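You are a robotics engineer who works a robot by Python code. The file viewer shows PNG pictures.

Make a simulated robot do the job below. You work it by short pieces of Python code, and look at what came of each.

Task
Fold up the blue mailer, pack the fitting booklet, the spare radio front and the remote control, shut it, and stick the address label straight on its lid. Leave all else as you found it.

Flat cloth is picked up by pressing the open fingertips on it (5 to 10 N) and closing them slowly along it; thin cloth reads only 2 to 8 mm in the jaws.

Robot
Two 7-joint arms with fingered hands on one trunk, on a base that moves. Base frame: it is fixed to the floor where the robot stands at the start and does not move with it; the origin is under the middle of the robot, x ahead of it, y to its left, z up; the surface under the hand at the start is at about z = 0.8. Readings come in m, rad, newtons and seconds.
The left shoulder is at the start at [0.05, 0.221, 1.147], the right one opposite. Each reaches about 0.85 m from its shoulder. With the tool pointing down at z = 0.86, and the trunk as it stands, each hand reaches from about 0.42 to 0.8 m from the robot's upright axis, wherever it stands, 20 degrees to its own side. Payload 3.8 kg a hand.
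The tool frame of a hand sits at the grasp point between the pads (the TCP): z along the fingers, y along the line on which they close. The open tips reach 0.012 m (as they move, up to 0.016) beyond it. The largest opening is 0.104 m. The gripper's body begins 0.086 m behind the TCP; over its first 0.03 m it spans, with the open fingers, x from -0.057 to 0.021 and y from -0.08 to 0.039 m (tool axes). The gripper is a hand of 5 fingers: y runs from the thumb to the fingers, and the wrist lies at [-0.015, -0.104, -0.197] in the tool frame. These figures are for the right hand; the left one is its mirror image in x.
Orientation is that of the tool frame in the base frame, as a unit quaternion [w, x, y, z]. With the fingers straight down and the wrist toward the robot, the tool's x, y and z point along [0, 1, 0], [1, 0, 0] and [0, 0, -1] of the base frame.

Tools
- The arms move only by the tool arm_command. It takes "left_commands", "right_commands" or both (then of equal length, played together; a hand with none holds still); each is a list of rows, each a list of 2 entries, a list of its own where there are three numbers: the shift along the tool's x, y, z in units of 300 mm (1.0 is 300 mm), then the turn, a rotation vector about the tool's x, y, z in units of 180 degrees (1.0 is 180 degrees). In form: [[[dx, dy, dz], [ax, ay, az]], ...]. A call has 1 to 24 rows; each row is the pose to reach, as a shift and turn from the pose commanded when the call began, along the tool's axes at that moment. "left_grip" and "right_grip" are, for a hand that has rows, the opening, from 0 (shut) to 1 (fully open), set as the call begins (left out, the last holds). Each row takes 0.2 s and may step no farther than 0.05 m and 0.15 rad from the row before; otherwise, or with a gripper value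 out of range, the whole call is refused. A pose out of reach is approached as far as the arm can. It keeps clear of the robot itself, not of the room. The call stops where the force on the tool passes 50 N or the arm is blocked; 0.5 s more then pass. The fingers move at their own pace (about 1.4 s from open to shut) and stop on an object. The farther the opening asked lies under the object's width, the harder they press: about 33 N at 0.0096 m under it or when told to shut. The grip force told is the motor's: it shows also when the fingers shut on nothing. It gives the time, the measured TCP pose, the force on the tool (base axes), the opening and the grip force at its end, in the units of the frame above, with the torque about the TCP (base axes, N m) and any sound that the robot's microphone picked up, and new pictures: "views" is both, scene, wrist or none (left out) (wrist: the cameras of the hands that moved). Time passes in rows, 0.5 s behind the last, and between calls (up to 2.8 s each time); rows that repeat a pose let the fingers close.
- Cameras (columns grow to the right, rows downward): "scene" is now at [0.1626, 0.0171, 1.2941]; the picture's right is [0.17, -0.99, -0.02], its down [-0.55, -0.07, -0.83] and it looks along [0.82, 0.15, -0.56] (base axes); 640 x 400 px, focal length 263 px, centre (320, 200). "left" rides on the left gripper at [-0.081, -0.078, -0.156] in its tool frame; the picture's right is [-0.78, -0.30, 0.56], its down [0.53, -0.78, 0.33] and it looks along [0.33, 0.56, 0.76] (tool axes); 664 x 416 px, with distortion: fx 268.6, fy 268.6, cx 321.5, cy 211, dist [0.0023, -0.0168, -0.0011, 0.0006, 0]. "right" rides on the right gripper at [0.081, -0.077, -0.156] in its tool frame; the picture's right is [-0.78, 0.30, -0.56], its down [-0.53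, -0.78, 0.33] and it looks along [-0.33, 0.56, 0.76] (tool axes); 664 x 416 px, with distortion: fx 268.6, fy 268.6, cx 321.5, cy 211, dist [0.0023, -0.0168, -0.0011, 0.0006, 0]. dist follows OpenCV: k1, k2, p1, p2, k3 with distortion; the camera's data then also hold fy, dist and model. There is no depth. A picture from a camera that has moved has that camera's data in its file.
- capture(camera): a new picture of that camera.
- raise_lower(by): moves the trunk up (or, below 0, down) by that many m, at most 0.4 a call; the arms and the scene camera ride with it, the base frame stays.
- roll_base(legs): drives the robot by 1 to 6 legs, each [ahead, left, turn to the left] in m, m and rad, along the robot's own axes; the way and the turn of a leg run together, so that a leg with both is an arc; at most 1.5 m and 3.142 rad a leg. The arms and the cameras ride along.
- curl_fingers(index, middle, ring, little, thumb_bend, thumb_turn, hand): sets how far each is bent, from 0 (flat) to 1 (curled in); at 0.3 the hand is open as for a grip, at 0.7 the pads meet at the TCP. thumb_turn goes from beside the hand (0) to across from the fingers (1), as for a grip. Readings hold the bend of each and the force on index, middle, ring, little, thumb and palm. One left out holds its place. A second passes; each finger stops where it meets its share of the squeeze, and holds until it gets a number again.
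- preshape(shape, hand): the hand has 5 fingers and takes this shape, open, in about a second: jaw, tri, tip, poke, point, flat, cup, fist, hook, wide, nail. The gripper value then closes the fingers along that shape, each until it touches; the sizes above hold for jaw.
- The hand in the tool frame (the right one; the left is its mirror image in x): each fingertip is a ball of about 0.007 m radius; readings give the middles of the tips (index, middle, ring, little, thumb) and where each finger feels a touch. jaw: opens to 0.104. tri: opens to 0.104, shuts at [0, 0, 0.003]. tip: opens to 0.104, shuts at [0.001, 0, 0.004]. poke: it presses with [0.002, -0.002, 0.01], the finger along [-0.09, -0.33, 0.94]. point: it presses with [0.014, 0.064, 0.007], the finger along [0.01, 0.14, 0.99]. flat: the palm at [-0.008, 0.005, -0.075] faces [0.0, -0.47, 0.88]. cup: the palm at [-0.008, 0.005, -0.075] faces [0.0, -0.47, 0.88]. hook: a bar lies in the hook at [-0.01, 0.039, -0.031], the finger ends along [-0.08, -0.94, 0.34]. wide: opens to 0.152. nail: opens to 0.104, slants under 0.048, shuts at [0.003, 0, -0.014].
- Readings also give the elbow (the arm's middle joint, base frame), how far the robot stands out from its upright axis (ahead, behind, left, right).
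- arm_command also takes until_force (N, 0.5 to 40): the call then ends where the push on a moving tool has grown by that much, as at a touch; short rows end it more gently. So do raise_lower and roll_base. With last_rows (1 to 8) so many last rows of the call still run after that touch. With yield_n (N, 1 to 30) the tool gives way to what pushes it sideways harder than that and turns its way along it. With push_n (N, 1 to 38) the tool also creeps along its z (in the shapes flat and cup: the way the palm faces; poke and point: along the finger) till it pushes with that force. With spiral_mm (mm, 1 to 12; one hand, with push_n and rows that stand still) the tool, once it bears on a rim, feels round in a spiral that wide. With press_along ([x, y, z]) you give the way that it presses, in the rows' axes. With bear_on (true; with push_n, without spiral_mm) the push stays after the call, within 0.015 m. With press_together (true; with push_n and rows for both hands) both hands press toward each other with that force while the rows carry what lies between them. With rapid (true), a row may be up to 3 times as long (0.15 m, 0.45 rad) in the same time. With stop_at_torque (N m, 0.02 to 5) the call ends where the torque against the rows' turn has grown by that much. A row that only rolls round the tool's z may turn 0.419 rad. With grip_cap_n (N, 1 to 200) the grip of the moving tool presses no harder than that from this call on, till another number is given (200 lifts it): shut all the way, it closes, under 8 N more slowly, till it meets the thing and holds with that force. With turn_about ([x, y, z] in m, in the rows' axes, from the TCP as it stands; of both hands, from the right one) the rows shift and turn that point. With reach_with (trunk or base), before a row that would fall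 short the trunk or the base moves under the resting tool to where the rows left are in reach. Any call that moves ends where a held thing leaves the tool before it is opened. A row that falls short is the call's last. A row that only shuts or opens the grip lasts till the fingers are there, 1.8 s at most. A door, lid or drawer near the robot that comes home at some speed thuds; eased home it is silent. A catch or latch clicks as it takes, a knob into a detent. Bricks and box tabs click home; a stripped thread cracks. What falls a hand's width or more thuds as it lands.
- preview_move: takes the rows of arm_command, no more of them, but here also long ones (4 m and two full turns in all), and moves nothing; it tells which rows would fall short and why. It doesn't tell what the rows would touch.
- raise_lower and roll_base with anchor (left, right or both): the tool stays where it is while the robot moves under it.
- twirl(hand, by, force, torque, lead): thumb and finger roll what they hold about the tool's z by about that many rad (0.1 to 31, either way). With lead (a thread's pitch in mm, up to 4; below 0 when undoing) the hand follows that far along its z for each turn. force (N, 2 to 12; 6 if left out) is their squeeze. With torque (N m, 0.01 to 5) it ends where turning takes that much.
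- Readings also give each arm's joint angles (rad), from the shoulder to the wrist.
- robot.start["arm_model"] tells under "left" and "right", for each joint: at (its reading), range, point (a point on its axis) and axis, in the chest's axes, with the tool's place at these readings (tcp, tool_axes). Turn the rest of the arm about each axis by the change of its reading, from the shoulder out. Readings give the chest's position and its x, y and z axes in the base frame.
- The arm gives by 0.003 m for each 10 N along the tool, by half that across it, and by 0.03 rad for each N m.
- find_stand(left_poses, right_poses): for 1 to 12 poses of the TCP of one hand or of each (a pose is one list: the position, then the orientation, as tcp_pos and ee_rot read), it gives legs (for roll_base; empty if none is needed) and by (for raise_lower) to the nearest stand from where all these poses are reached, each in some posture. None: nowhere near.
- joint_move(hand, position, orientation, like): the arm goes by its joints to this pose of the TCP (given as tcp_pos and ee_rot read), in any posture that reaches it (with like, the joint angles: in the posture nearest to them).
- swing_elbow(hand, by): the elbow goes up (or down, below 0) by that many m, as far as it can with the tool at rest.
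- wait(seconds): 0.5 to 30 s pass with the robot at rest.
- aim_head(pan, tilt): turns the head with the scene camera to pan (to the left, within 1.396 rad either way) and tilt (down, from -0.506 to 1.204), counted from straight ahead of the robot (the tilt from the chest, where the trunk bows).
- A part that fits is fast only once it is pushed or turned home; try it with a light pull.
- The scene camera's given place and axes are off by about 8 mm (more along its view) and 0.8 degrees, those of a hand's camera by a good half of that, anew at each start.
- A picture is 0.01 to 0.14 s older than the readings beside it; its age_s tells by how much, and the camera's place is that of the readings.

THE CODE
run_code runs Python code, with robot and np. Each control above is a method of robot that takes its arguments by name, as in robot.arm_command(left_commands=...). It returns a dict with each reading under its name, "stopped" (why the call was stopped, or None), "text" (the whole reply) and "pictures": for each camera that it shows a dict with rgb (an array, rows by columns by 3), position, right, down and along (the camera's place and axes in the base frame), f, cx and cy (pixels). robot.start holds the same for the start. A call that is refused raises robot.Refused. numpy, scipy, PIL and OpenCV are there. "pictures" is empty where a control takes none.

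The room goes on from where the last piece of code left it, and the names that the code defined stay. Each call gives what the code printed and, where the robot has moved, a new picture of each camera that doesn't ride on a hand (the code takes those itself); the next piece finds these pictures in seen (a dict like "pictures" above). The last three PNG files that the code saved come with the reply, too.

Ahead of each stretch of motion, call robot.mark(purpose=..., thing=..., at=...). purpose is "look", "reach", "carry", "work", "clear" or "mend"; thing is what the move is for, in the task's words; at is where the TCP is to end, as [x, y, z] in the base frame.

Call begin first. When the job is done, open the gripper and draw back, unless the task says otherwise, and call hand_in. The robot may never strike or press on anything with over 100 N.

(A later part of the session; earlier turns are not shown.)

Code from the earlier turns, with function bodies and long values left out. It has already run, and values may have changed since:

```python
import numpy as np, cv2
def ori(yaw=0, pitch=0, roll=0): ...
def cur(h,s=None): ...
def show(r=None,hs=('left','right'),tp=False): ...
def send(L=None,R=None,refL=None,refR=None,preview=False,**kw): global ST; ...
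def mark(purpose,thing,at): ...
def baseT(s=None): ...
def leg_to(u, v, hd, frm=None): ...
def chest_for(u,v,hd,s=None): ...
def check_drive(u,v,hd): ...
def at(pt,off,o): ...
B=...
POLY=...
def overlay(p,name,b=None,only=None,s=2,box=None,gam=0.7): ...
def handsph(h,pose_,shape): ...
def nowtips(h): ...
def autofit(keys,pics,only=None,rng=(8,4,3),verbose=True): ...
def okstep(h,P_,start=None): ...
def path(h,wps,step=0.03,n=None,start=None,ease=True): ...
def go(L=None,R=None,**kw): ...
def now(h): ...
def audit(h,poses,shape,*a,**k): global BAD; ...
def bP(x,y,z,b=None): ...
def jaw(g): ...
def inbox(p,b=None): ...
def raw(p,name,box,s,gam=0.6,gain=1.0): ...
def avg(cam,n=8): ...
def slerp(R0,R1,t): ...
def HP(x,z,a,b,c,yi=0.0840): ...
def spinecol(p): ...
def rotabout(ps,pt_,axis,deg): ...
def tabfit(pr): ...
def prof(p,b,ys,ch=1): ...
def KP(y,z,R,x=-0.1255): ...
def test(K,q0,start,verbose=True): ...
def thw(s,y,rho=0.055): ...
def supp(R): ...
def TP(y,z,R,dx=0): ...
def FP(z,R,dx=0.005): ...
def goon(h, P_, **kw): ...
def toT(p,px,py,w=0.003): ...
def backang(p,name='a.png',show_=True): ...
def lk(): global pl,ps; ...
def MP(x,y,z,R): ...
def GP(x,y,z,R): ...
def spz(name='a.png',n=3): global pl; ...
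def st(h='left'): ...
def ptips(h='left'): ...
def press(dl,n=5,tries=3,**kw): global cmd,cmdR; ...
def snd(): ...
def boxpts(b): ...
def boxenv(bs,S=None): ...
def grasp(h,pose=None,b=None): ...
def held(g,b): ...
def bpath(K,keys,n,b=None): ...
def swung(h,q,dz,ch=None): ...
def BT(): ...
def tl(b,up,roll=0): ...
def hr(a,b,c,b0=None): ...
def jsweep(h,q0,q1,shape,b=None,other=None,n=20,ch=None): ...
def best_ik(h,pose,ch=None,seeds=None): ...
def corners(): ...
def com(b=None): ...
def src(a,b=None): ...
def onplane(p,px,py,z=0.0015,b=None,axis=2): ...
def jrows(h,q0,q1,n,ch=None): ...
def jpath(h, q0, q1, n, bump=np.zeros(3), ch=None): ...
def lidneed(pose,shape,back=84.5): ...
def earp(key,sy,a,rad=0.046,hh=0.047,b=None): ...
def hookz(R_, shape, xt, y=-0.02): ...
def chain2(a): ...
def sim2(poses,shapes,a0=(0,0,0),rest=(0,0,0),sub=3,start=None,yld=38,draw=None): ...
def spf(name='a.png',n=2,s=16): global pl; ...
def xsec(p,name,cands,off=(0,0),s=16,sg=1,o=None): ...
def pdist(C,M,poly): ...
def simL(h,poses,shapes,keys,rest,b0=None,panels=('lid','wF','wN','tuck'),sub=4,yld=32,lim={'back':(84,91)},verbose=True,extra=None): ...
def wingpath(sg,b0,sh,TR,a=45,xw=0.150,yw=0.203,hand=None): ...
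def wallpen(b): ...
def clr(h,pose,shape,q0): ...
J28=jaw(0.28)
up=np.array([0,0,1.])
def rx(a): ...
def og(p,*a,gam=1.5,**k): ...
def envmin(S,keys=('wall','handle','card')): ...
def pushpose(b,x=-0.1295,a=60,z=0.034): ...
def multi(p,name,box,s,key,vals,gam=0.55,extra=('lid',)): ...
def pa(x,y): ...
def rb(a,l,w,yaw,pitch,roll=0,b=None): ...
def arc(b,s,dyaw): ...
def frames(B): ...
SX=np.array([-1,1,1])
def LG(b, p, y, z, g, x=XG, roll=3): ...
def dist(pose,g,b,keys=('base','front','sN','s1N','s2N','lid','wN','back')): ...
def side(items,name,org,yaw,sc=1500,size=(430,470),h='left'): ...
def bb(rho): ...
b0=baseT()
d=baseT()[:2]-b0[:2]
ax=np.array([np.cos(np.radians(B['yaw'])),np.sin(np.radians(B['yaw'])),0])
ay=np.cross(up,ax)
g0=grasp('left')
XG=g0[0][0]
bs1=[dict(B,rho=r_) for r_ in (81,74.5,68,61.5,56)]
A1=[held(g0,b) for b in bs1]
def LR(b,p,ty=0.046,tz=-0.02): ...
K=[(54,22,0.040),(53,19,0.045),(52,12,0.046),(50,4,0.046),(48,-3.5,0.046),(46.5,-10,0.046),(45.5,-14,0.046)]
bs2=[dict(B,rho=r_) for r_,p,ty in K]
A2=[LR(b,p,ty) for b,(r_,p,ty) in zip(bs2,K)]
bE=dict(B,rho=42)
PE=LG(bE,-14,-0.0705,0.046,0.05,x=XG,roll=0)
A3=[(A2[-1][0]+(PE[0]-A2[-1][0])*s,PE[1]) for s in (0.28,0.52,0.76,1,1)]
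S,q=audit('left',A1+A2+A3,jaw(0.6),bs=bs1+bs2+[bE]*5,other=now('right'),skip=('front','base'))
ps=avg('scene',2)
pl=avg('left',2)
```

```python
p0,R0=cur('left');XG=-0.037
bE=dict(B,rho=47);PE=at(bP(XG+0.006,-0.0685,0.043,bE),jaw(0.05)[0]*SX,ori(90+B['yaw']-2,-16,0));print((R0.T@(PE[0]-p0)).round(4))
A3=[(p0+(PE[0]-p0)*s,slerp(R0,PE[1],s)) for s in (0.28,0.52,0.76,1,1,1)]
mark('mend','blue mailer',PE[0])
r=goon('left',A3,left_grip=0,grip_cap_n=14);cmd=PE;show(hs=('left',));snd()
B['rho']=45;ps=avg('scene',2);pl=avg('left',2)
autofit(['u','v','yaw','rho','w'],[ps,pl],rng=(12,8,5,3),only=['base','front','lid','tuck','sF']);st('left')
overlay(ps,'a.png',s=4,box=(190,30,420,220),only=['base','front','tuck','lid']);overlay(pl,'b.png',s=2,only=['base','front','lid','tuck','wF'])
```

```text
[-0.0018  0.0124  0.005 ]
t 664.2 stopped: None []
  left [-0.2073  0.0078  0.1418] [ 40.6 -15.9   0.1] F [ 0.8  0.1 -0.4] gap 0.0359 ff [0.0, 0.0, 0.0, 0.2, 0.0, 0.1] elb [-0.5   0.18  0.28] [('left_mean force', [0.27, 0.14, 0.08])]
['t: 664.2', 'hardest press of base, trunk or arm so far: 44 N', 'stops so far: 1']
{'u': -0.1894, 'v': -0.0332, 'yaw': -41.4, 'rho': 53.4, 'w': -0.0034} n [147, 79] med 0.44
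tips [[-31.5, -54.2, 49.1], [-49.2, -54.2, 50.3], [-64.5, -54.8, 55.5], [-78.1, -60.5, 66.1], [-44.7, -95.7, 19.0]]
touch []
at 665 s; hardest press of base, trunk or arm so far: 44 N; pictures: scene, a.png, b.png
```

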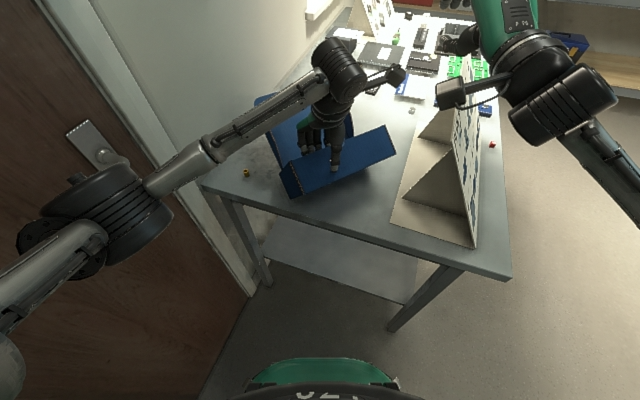

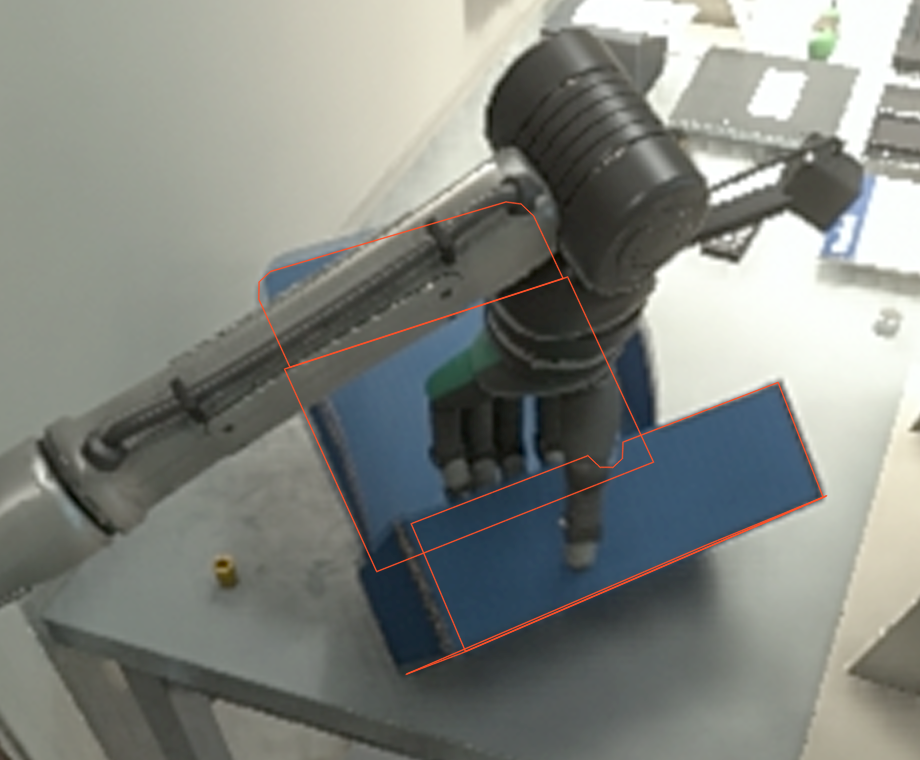

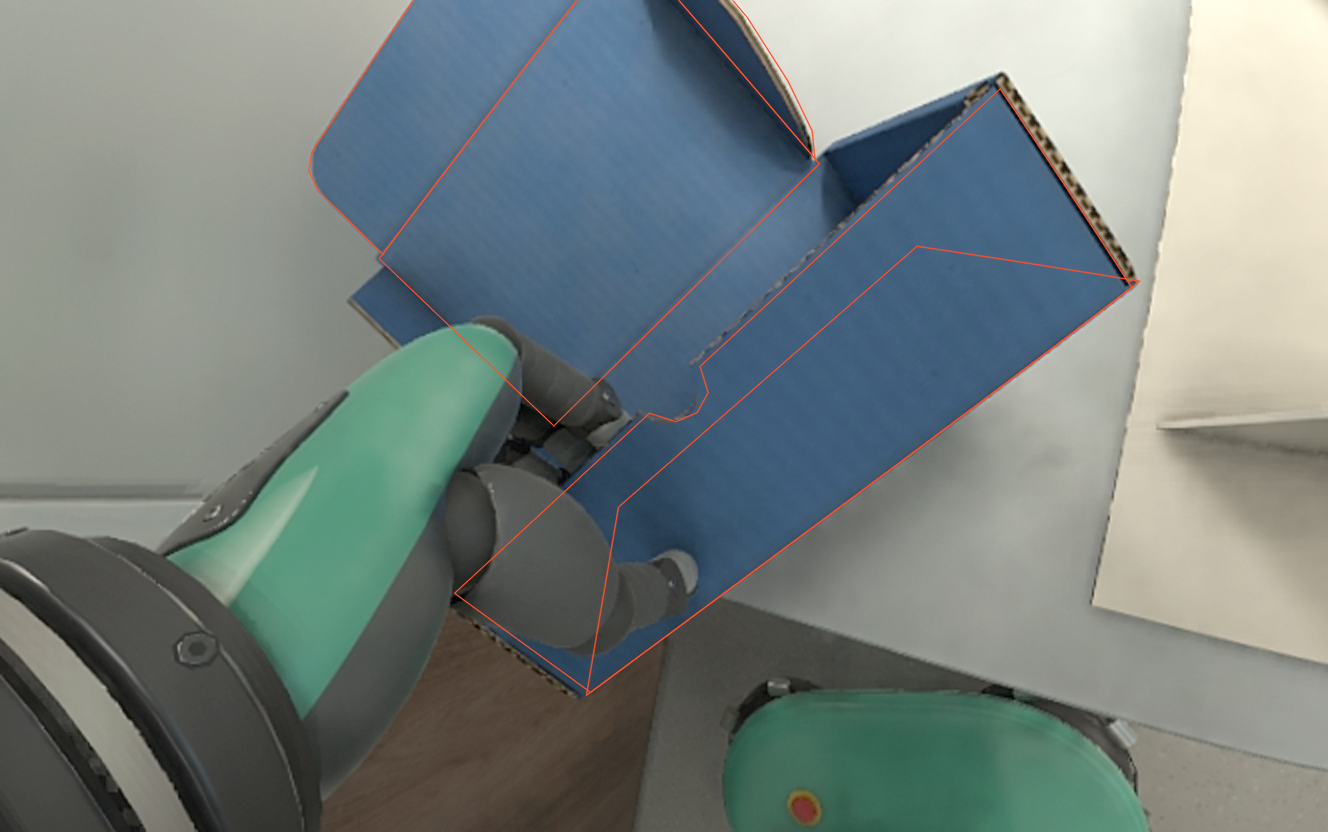

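```python
r=robot.capture(camera='left');print([k for k in r if k not in('text','pictures')][:12])
if 'left_tcp_pos' in r and 'left_fingertips' in r: ST=r
show(hs=('left',))
ps=avg('scene',3);pl=avg('left',3)
autofit(['u','v','yaw','rho','w'],[ps,pl],rng=(14,10,6,3),only=['base','front','lid','tuck','sF']);st('left')
overlay(ps,'a.png',s=4,box=(190,30,420,220),only=['base','front','tuck','lid']);overlay(pl,'b.png',s=2,only=['base','front','lid','tuck','wF'])
```

```text
['stopped', 'taken']
t 664.2 stopped: None []
  left [-0.2073  0.0078  0.1418] [ 40.6 -15.9   0.1] F [ 0.8  0.1 -0.4] gap 0.0359 ff [0.0, 0.0, 0.0, 0.2, 0.0, 0.1] elb [-0.5   0.18  0.28] [('left_mean force', [0.27, 0.14, 0.08])]
{'u': -0.1891, 'v': -0.0333, 'yaw': -41.2, 'rho': 53.3, 'w': -0.0038} n [149, 79] med 0.51
tips [[-31.7, -54.4, 49.6], [-49.3, -54.3, 50.8], [-64.6, -54.9, 56.1], [-78.2, -60.6, 66.6], [-45.1, -95.9, 19.6]]
touch []
at 665 s; hardest press of base, trunk or arm so far: 44 N; pictures: a.png, b.png
```

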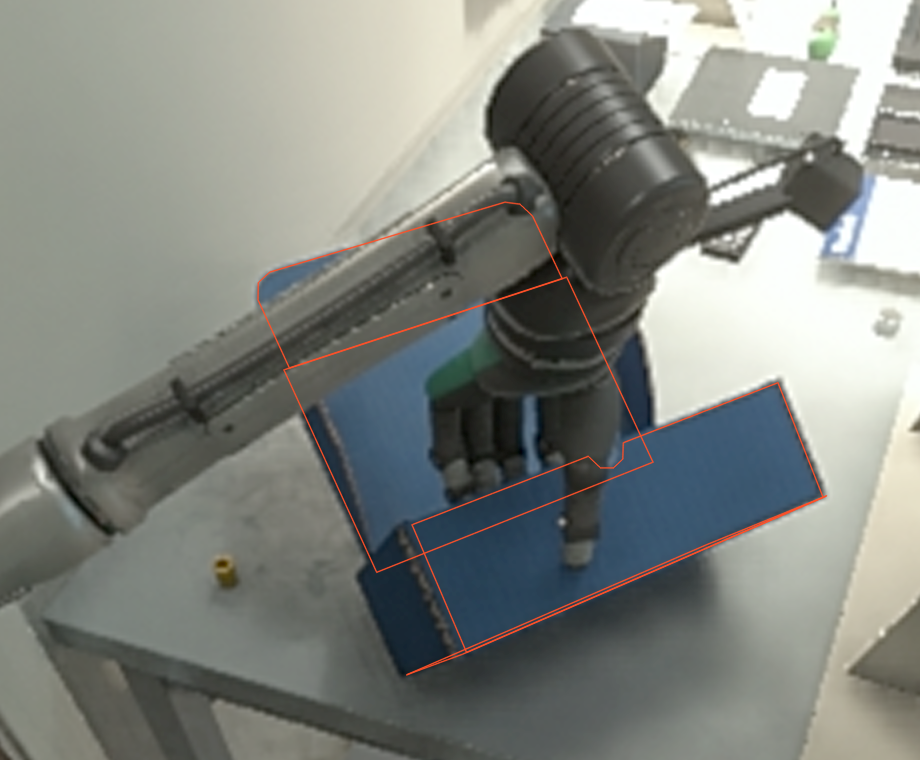

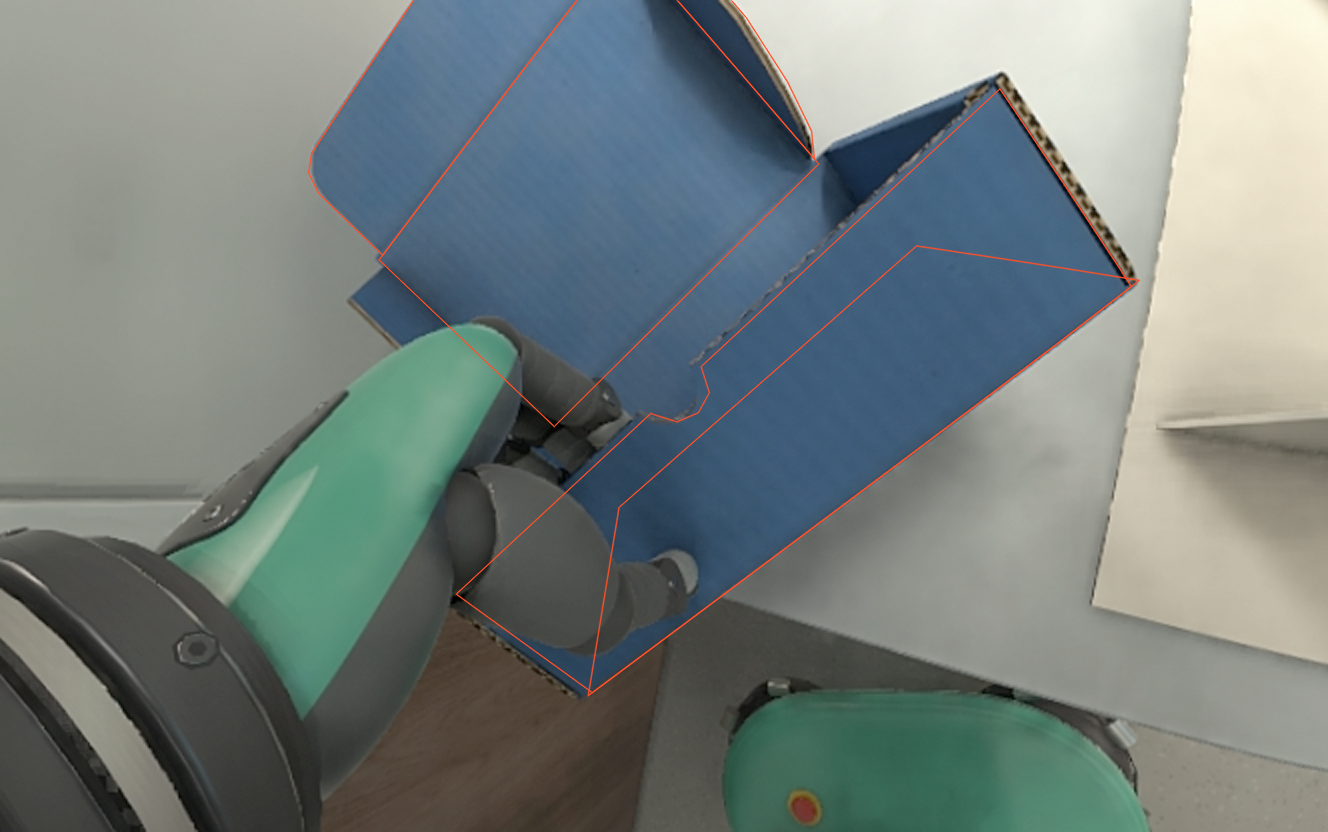

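```python
ST=robot.wait(seconds=0.5);show(hs=('left',));st('left');print(ST['left_bend'],ST['left_gripper_force'])
```

```text
t 665.3 stopped: None []
  left [-0.2075  0.0074  0.1418] [ 40.6 -16.1   0.1] F [ 0.1 -1.3  0.3] gap 0.0054 ff [1.9, 0.1, 0.0, 0.8, 2.1, 0.0] elb [-0.5   0.18  0.28] [('left_mean force', [-0.08, -0.31, 0.12]), ('left_touch', [[-0.009, 0.018, -0.0257], None, None, [0.0447, 0.0084, -0.0232], [0.001, -0.0111, 0.0069]])]
tips [[-33.4, -65.8, 41.9], [-52.0, -68.7, 40.5], [-68.0, -69.2, 43.8], [-81.7, -72.0, 58.2], [-42.6, -85.7, 27.3]]
touch [[-28.2, -77.0, 69.1], None, None, [-82.8, -78.6, 67.5], [-43.5, -79.3, 27.0]]
[0.68, 0.71, 0.71, 0.7, 0.65, 1.0] 13.8
at 665 s; hardest press of base, trunk or arm so far: 44 N; pictures: scene
```

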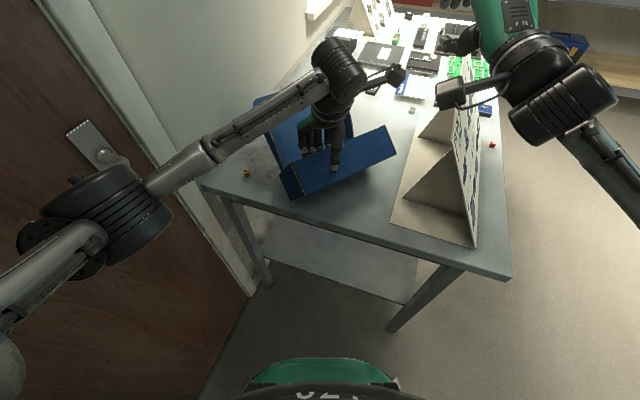

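```python
B['w']=0.0
p0,R0=cur('left');gp=inbox(p0+R0@np.array([0,0.0,0.004]));print(gp)
def LP(b,p,roll=0,y=-0.0765,z=0.036,x=-0.041,dy=0): return at(bP(x,y,z,b),[0,0,0.004],ori(90+b['yaw']+dy,p,roll))
keys=['u','v','yaw','rho','w']
K=[[B['u'],B['v'],B['yaw'],B['rho'],-0.003],[-0.165,-0.005,-35,48,0.006],[-0.14,0.022,-28,31,0.002],[-0.122,0.033,-22,12,0],[-0.105,0.034,-18,0,0]]
bs=bpath(K,keys,11)+bpath([[-0.105,0.034,-18],[-0.05,0.02,-11],[-0.02,0.015,-8]],['u','v','yaw'],4,dict(B,rho=0))
n=len(bs);pp=np.interp(np.arange(n),[0,10],[-15,-8]);rl=np.interp(np.arange(n),[2,n-1],[0,-22]);dy=np.interp(np.arange(n),[0,10],[-7,-4])
PC=[LP(b,p,r_,dy=d_) for b,p,r_,d_ in zip(bs,pp,rl,dy)];print(okstep('left',PC),np.round(PC[0][0]-p0,3))
S,q=audit('left',PC,jaw(0.05),bs=bs,other=now('right'),skip=('front',));boxenv(bs,now('right'))
print([np.round(s[0],2) for s in S if s[2] in('elbow','wrist')])
send(L=PC,preview=True)
for bt in [(-0.53,-0.17,15),(-0.53,-0.17,8)]:
    bF=dict(B,u=0.145,v=0.005,yaw=-2,rho=0);P_=LP(bF,-8,-24,dy=-4);print(bt);S2,q2=audit('left',path('left',[P_],n=3,start=(PC[-1][0]+[0.16,0,0],PC[-1][1])),jaw(0.05),bs=bF,ch=chest_for(*bt),q0=q,skip=('front','sN','s1N','s2N','eFN','base'))
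```

```text
[-0.04083972 -0.06940103  0.03352921]
True [0.004 0.006 0.007]
Traceback (most recent call last):
  File "code439", line 9, in <module>
    S,q=audit('left',PC,jaw(0.05),bs=bs,other=now('right'),skip=('front',));boxenv(bs,now('right'))
        ~~~~~^^^^^^^^^^^^^^^^^^^^^^^^^^^^^^^^^^^^^^^^^^^^^^^^^^^^^^^^^^^^^^
  File "code82", line 8, in audit
    with contextlib.redirect_stdout(buf): r=_audit(h,poses,shape,*a,**k)
                                            ~~~~~~^^^^^^^^^^^^^^^^^^^^^^
  File "code63", line 8, in audit
    D=boxdist(S,bs[i] if isinstance(bs,list) else bs,skip)
  File "code46", line 47, in boxdist
    d=np.hypot(max(0,-cv2.pointPolygonTest(PC[k],(float(c[0]*1000),float(c[1]*1000)),True)/1000),c[2])-r_-0.0015
                                           ~~^^^
TypeError: list indices must be integers or slices, not str
at 665 s; hardest press of base, trunk or arm so far: 44 N; pictures: none, as the robot has not moved
```

```python
PCarry=PC
import linecache
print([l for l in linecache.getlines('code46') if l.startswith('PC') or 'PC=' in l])
PC={k:(np.array(v)*1000).astype(np.float32) for k,v in POLY.items()}
S,q=audit('left',PCarry,jaw(0.05),bs=bs,other=now('right'),skip=('front',));boxenv(bs,now('right'))
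print([np.round(s[0],2) for s in S if s[2] in('elbow','wrist')])
send(L=PCarry,preview=True)
for bt in [(-0.53,-0.17,15),(-0.53,-0.17,8)]:
    bF=dict(B,u=0.145,v=0.005,yaw=-2,rho=0);P_=LP(bF,-8,-24,dy=-4);print(bt);S2,q2=audit('left',[P_]*2,jaw(0.05),bs=bF,ch=chest_for(*bt),q0=q,skip=('front',))
```

```text
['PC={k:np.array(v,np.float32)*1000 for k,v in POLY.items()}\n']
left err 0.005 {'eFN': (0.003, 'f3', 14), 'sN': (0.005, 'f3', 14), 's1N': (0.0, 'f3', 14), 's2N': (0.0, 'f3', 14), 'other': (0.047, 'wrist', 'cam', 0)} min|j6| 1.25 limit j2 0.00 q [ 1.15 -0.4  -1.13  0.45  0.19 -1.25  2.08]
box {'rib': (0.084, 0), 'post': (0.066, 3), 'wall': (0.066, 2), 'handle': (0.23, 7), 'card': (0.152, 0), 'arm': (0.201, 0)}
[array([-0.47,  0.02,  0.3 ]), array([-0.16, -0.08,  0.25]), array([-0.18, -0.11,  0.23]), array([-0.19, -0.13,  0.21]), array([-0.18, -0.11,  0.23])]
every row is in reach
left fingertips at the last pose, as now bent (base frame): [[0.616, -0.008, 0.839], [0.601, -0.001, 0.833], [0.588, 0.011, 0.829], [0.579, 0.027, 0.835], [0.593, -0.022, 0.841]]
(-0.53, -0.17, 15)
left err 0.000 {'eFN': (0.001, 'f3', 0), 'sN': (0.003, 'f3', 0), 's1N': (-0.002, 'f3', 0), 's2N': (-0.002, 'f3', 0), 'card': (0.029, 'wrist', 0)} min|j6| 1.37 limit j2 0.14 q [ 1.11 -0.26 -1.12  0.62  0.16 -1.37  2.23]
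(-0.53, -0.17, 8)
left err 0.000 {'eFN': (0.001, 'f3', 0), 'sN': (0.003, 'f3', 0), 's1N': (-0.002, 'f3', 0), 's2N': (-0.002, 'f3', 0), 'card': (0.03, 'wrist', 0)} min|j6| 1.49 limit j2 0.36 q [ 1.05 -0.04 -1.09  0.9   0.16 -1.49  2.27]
at 665 s; hardest press of base, trunk or arm so far: 44 N; pictures: scene
```

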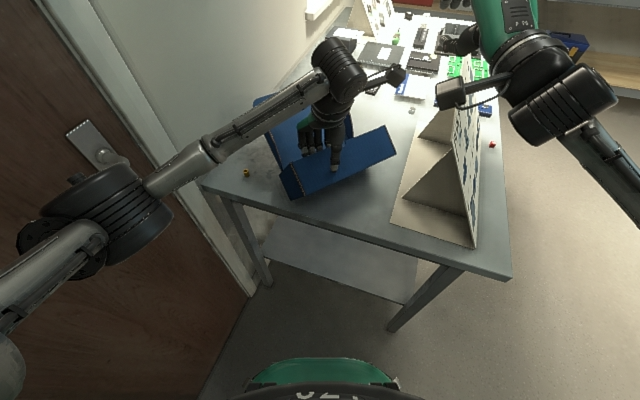

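```python
b0=baseT();hh=np.radians(b0[2]);Rr=np.array([[np.cos(hh),np.sin(hh)],[-np.sin(hh),np.cos(hh)]])
pl=avg('left',3);raw(pl,'b.png',(320,300,664,416),4,gam=0.5)
for x,y,z in [(1130,735,0.06),(1000,690,0.06),(780,685,0.06),(735,715,0.06),(900,690,0.2),(1135,790,0.2),(724,770,0.2),(1080,720,0.2),(760,705,0.2)]:
    q_=toT(pl,x/2,y/2,z-0.8);print((x,y),(Rr@(q_[:2]-b0[:2])).round(3))
print('leg right',toT(ps,391,331,-0.8).round(3),'leg left',toT(ps,270,286,-0.8).round(3))
raw(ps,'a.png',(180,170,540,400),3)
```

```text
(1130, 735) [ 0.108 -0.308]
(1000, 690) [ 0.174 -0.153]
(780, 685) [0.182 0.201]
(735, 715) [0.126 0.299]
(900, 690) [ 0.219 -0.018]
(1135, 790) [ 0.094 -0.274]
(724, 770) [0.09 0.28]
(1080, 720) [ 0.181 -0.231]
(760, 705) [0.195 0.199]
leg right [-0.249 -0.332 -0.8  ] leg left [-0.246  0.287 -0.8  ]
at 665 s; hardest press of base, trunk or arm so far: 44 N; pictures: b.png, a.png
```

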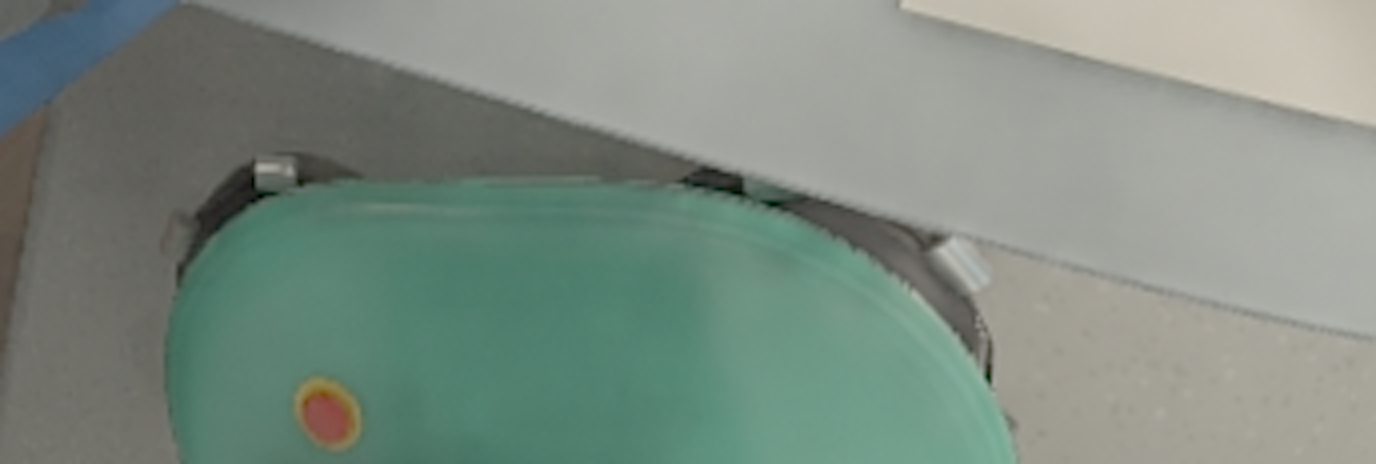

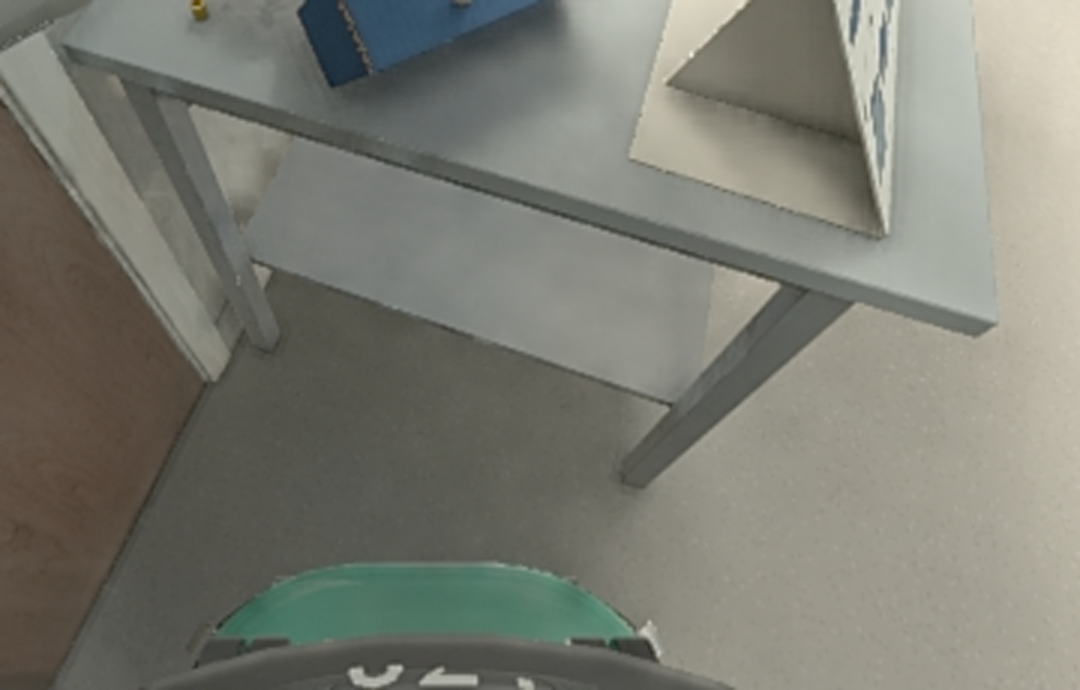

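```python
bs=bpath(K,keys,11)+bpath([[-0.105,0.034,-18],[-0.07,0.034,-11],[-0.048,0.037,-6]],['u','v','yaw'],4,dict(B,rho=0))
n=len(bs);rl=np.interp(np.arange(n),[2,n-1],[0,-16])
PCarry=[LP(b,p,r_,dy=d_) for b,p,r_,d_ in zip(bs,pp,rl,dy)];print(okstep('left',PCarry))
S,q=audit('left',PCarry,jaw(0.05),bs=bs,other=now('right'),skip=('front',));assert not BAD
mark('carry','blue mailer',PCarry[-1][0])
r=send(L=PCarry,refL=cmd);cmd=PCarry[-1];show();snd()
B.update(bs[-1]);B.update(rho=0,w=0,back=86);ps=avg('scene',3);pl=avg('left',2);pr=avg('right',2)
autofit(['u','v','yaw','rho'],[ps,pl],rng=(14,10,6,3),only=['base','front','lid','tuck','sF','wF']);st('left')
overlay(ps,'a.png',s=4,box=(220,20,450,210),only=['base','front','tuck','lid']);overlay(pl,'b.png',s=2,only=['base','front','lid','tuck','wF'])
```

```text
True
left err 0.000 {'eFN': (0.008, 'f3', 14), 'sN': (0.012, 'f3', 14), 's1N': (0.006, 'f3', 14), 's2N': (0.006, 'f3', 14), 'other': (0.047, 'wrist', 'cam', 0)} min|j6| 1.43 limit j2 0.09 q [ 1.13 -0.31 -1.13  0.62  0.23 -1.43  2.05]
t 668.8 stopped: None []
  left [-0.0976 -0.0335  0.0401] [ 80.   -8.  -16.1] F [-2.2 -0.2  1.7] gap 0.002 ff [6.8, 4.6, 0.4, 0.0, 11.5, 0.1] elb [-0.46  0.05  0.31] [('left_touch', [[-0.0068, 0.0001, 0.0037], [0.0105, -0.0022, 0.003], [0.0257, -0.0043, 0.0007], None, [-0.0003, -0.0044, 0.0007]])]
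  right [-0.0964 -0.1327  0.3806] [27.9 62.1  0.1] F [-0.1  0.3 -0.4] gap 0.0322 ff [0.0, 0.0, 0.0, 0.0, 0.1, 0.1] elb [-0.42 -0.52  0.24] []
['t: 668.8', 'hardest press of base, trunk or arm so far: 44 N', 'stops so far: 1']
{'u': -0.0538, 'v': 0.0363, 'yaw': -3.7, 'rho': 1.1} n [90, 64] med 0.44
tips [[-31.0, -69.3, 34.2], [-47.1, -69.1, 31.5], [-64.9, -68.3, 27.7], [-81.9, -60.2, 35.7], [-38.9, -83.1, 35.3]]
touch [[-31.8, -74.4, 34.1], [-48.8, -74.6, 30.2], [-64.2, -74.6, 28.5], None, [-39.4, -77.6, 35.7]]
at 669 s; hardest press of base, trunk or arm so far: 44 N; pictures: scene, a.png, b.png
```

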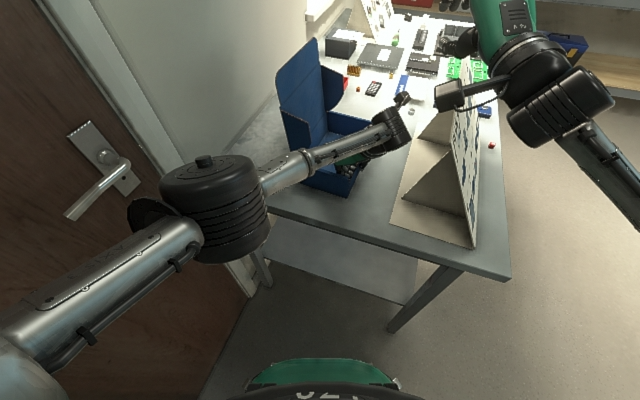

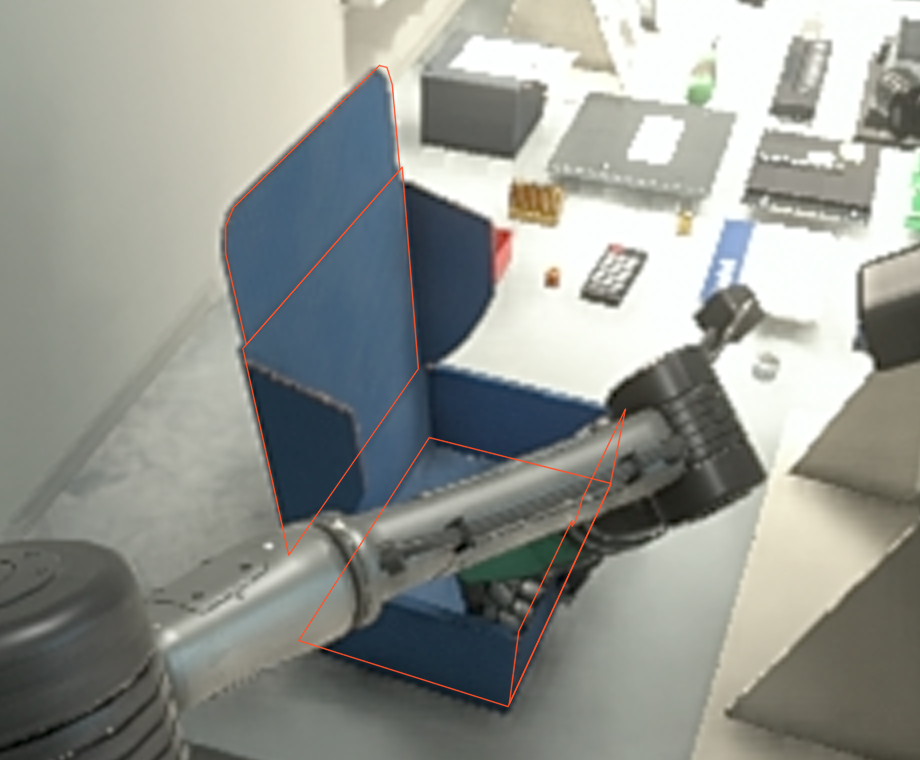

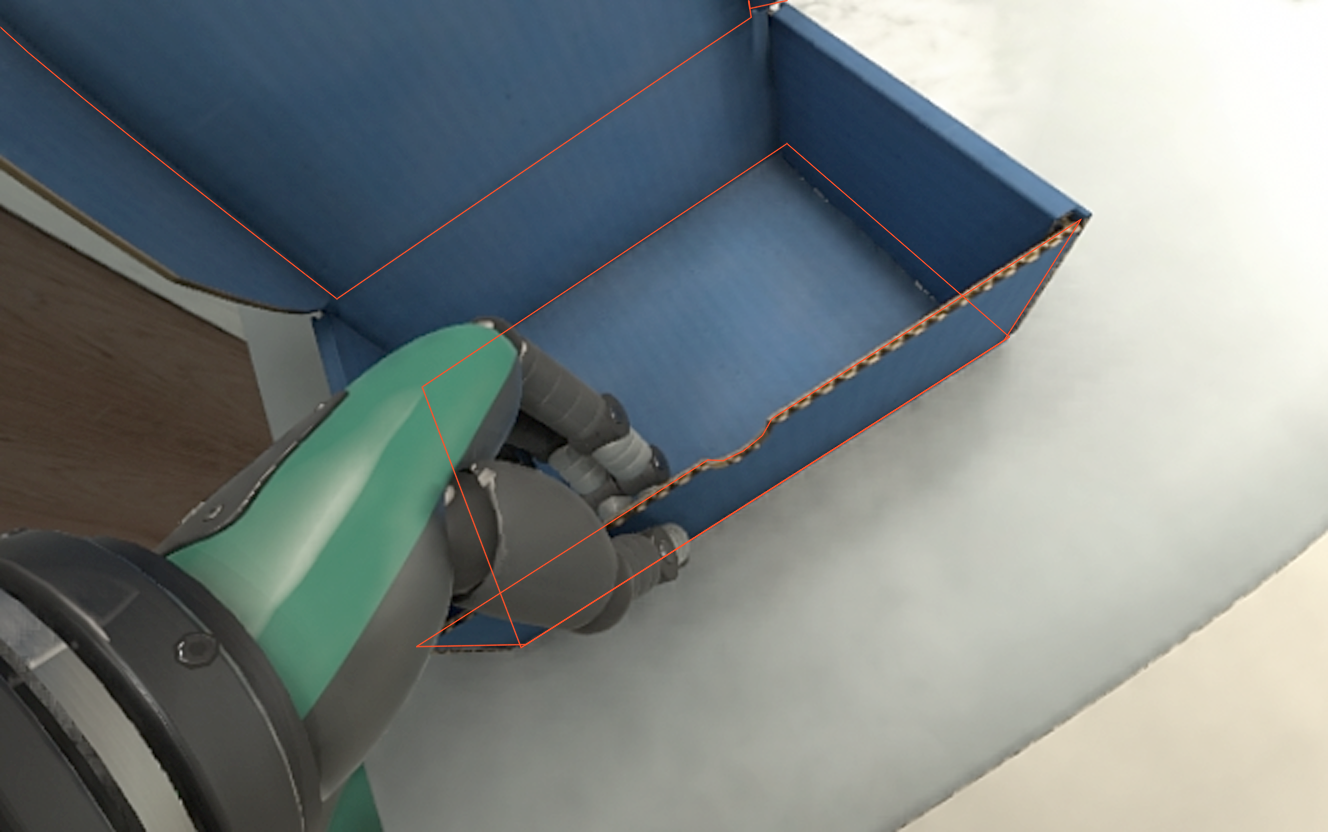

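```python
B.update(rho=0);b0=baseT();d=np.array([0.163,-0.022]);check_drive(b0[0]+d[0],b0[1]+d[1],b0[2])
boxenv([dict(B,u=B['u']+d[0]*s,v=B['v']+d[1]*s) for s in (0.5,1)])
mark('carry','blue mailer',cur('left')[0]+np.r_[d,0])
ST=robot.roll_base(legs=[leg_to(b0[0]+d[0],b0[1]+d[1],b0[2])]);show();snd();print(baseT())
d=baseT()[:2]-b0[:2];B['u']+=d[0];B['v']+=d[1]
ps=avg('scene',8);pl=avg('left',4);ps_end=ps;pl_end=pl
autofit(['u','v','yaw'],[ps,pl],rng=(8,5,3),only=['base','front','lid','tuck','sF','wF']);st('left')
raw(ps,'a.png',(300,20,560,190),5,gam=1.3);raw(pl,'b.png',(0,0,664,416),2,gam=1.0)
```

```text
left {'wall': (0.242, 'elbow', np.float64(0.0)), 'handle': (0.187, 'elbow', np.float64(0.0)), 'card': (0.037, 'wrist', np.float64(1.0)), 'table': (0.088, 'knuckle', np.float64(1.0))}
right {'wall': (0.464, 'cam', np.float64(0.0)), 'handle': (0.449, 'cam', np.float64(0.0)), 'card': (0.043, 'wrist', np.float64(0.4)), 'table': (0.205, 'elbow', np.float64(0.8))}
box {'rib': (0.099, 1), 'post': (0.064, 1), 'wall': (0.236, 0), 'handle': (0.352, 0), 'card': (0.211, 1)}
t 670.8 stopped: None []
  left [ 0.065  -0.0538  0.0386] [ 80.1  -8.1 -16. ] F [ 0.6 -0.4  2.6] gap 0.0021 ff [7.1, 4.3, 0.1, 0.1, 11.5, 0.1] elb [-0.3   0.03  0.31] [('left_touch', [[-0.0066, -0.0009, 0.0039], [0.0103, -0.0014, 0.0036], None, None, [0.0011, -0.0035, 0.0009]])]
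  right [ 0.0652 -0.1541  0.3817] [27.9 62.2  0.1] F [ 0.7 -0.2  0.1] gap 0.0322 ff [0.0, 0.0, 0.0, 0.0, 0.1, 0.1] elb [-0.26 -0.54  0.25] []
['t: 670.8', 'hardest press of base, trunk or arm so far: 44 N', 'stops so far: 1']
[-0.53200583 -0.17143005 19.66273144]
{'u': 0.1132, 'v': 0.018, 'yaw': -2.3} n [83, 70] med 0.94
tips [[-37.0, -70.0, 35.5], [-53.1, -69.5, 32.8], [-70.9, -68.3, 29.0], [-87.7, -59.7, 36.9], [-45.2, -83.6, 36.9]]
touch [[-38.2, -76.0, 35.3], [-54.4, -74.3, 31.0], None, None, [-46.7, -77.0, 36.4]]
at 671 s; hardest press of base, trunk or arm so far: 44 N; pictures: scene, a.png, b.png
```

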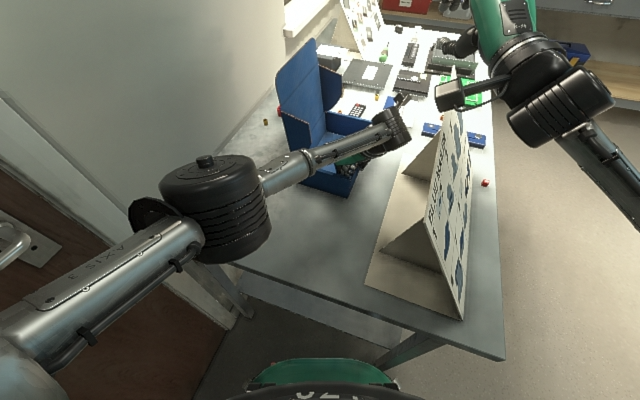

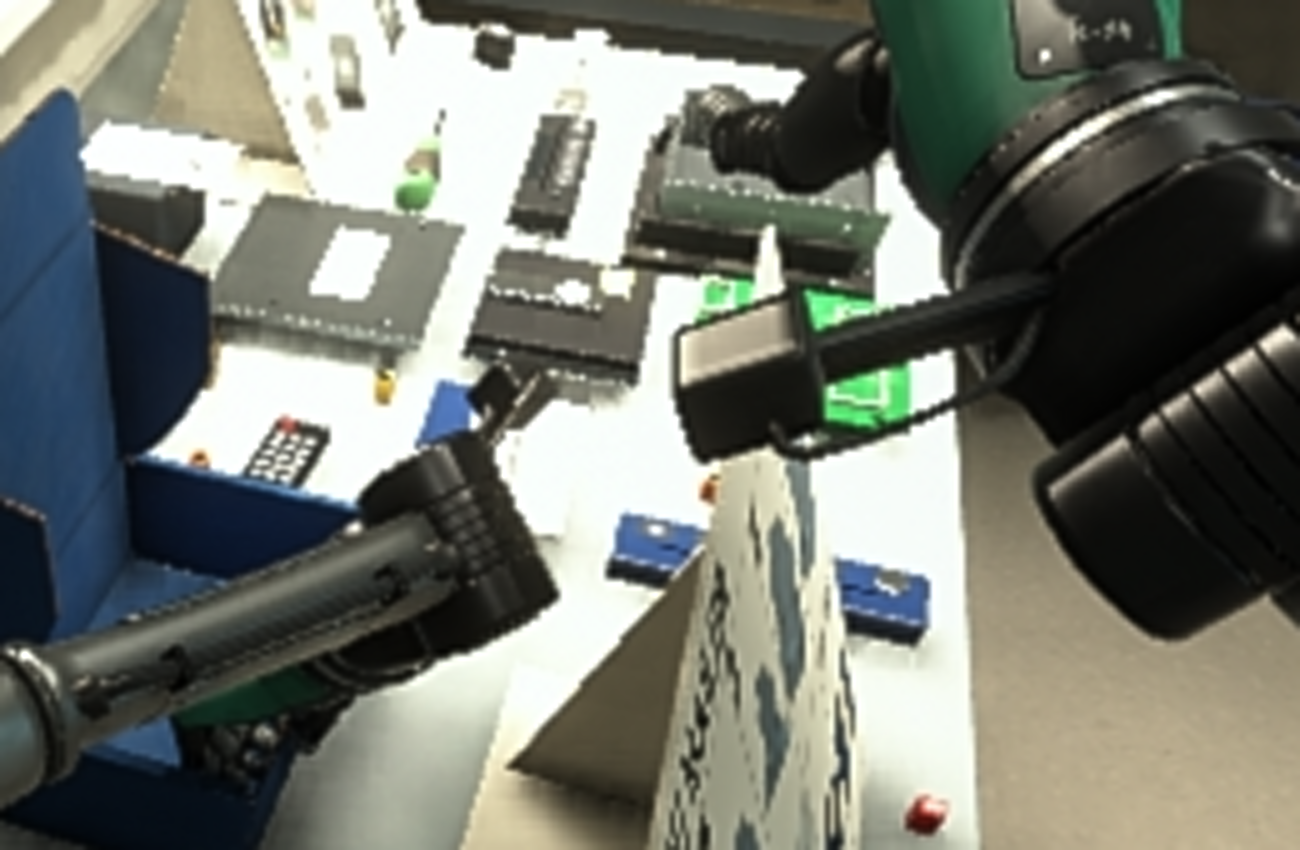

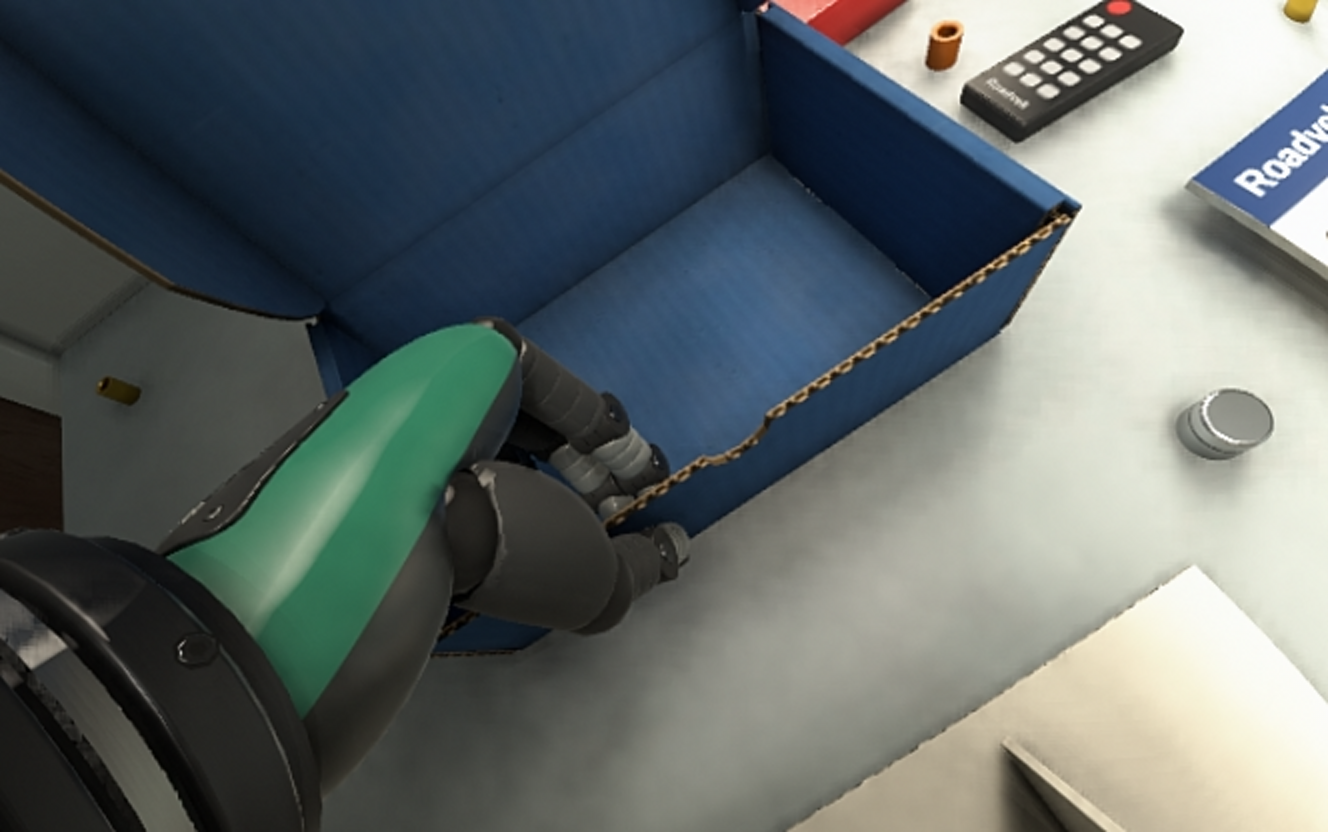

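```python
Rb=frames(B)['base'][:3,:3];bx,by,bz=Rb.T
p0,R0=cur('left');p0=p0+0.001*up;TLv=rb(0.57,0.19,0.38,-8,62,0)
PU=path('left',[(p0+0.052*up-0.003*by,R0),(np.array([0.02,-0.055,0.125]),ori(66,0,-18)),(np.array([-0.07,-0.01,0.21]),ori(42,20,-12)),(np.array([-0.095,0.11,0.33]),ori(20,48,-3)),TLv],step=0.04,start=(p0,R0))
print(len(PU));S,q=audit('left',PU,jaw(0.36),other=now('right'),lim=0.03);print([np.round(s[0],2) for s in S if s[2] in('elbow',)])
print([(inbox(p)*1000).round().tolist() for p,R in PU[:6]])
send(L=[(p0,R0)]*3+PU,refL=cmd,preview=True)
```

```text
15
left err 0.000 {'front': (0.016, 'f0tip', 0), 'eFN': (0.017, 'f3tip', 0), 'sN': (0.02, 'f3', 0), 's1N': (0.014, 'f3', 0), 's2N': (0.014, 'f3', 0), 'wall': (-0.047, 'elbow', 14), 'card': (0.016, 'wrist', 1), 'other': (-0.008, 'cam', 'cam', 6)} min|j6| 0.89 limit j4 0.09 q [ 1.74  1.26 -1.79  2.25 -0.35 -0.89  1.85]
[array([-0.56,  0.34,  0.42])]
[[-45.0, -76.0, 65.0], [-47.0, -77.0, 96.0], [-72.0, -77.0, 113.0], [-100.0, -76.0, 131.0], [-129.0, -68.0, 153.0], [-158.0, -55.0, 177.0]]
left hand would fall short: row 1, 2, 3, 4, 5, 6, 7, 8 (row 1: joint 2 at its end (1 is at the shoulder); short by 0.152 m and 0.0 rad; another posture of the arm reaches the last pose; with reach_with the robot looks for a place from which the rows are in reach)
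left fingertips at the last pose, as now bent (base frame): [[0.879, 0.09, 1.181], [0.883, 0.107, 1.18], [0.886, 0.123, 1.18], [0.882, 0.141, 1.189], [0.874, 0.098, 1.169]]
at 671 s; hardest press of base, trunk or arm so far: 44 N; pictures: scene
```

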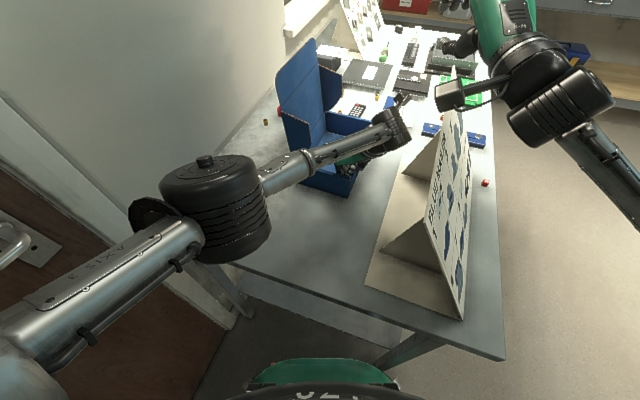

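```python
TR2v=rb(0.56,-0.27,0.40,0,62,0)
for a_,l_,pt in [(0.62,0.16,62),(0.66,0.14,62),(0.66,0.14,75)]:
    TLv=rb(a_,l_,0.40,-5,pt,0)
    PU=path('left',[(p0+0.052*up-0.003*by,ori(80,-13,-16)),(np.array([0.015,-0.05,0.125]),ori(62,-8,-18)),(np.array([-0.07,0.0,0.20]),ori(36,18,-10)),(np.array([-0.07,0.10,0.34]),ori(18,50,-3)),TLv],step=0.04,start=(p0,R0))
    PU=[(p0,R0)]*3+PU;PRr=path('right',[TR2v],n=8);PRr=PRr+[PRr[-1]]*(len(PU)-8)
    print(len(PU),TLv[0].round(2));S,q=audit('left',PU[3:],jaw(0.36),other={i:handsph('right',p,J28) for i,p in enumerate(PRr[3:])},lim=0.03);print([np.round(s[0],2) for s in S if s[2] in('elbow',)])
S,q=audit('right',PRr,J28);print([np.round(s[0],2) for s in S if s[2] in('elbow',)])
send(L=PU,R=PRr,preview=True)
```

```text
20 [-0.    0.19  0.4 ]
left err 0.000 {'front': (0.016, 'f0tip', 0), 'eFN': (0.016, 'f3', 0), 'sN': (0.02, 'f3', 0), 's1N': (0.015, 'f3', 0), 's2N': (0.015, 'f3', 0), 'wN': (0.025, 'f2', 3), 'wall': (-0.036, 'elbow', 14), 'card': (0.03, 'wrist', 0)} min|j6| 0.96 limit j4 0.18 q [ 1.69  1.04 -1.66  2.06 -0.24 -0.96  1.75]
[array([-0.49,  0.33,  0.42])]
21 [0.04 0.18 0.4 ]
left err 0.000 {'front': (0.016, 'f0tip', 0), 'eFN': (0.016, 'f3', 0), 'sN': (0.02, 'f3', 0), 's1N': (0.014, 'f3', 0), 's2N': (0.014, 'f3', 0), 'wN': (0.026, 'f2', 3), 'wall': (-0.033, 'elbow', 14), 'card': (0.031, 'wrist', 0)} min|j6| 0.93 limit j4 0.17 q [ 1.68  0.9  -1.65  1.89 -0.24 -0.93  1.76]
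[array([-0.46,  0.32,  0.42])]
21 [0.04 0.18 0.4 ]
left err 0.000 {'front': (0.016, 'f0tip', 0), 'eFN': (0.016, 'f3', 0), 'sN': (0.02, 'f3', 0), 's1N': (0.014, 'f3', 0), 's2N': (0.014, 'f3', 0), 'wN': (0.026, 'f2', 3), 'wall': (-0.032, 'elbow', 14), 'card': (0.031, 'wrist', 0)} min|j6| 1.03 limit j4 0.17 q [ 1.6   0.87 -1.7   1.85 -0.64 -1.03  2.02]
[array([-0.45,  0.31,  0.4 ])]
right err 0.000 {} min|j6| 0.73 limit j4 0.23 q [ 0.31  1.05 -0.14  2.28 -0.1  -0.76  1.12]
[array([-0.28, -0.58,  0.28])]
every row is in reach
left fingertips at the last pose, as now bent (base frame): [[0.828, 0.123, 1.205], [0.831, 0.14, 1.204], [0.834, 0.157, 1.203], [0.827, 0.175, 1.21], [0.825, 0.13, 1.192]]
right fingertips at the last pose, as now bent (base frame): [[0.663, -0.247, 1.217], [0.659, -0.262, 1.217], [0.653, -0.279, 1.219], [0.641, -0.291, 1.227], [0.639, -0.248, 1.176]]
at 671 s; hardest press of base, trunk or arm so far: 44 N; pictures: scene
```

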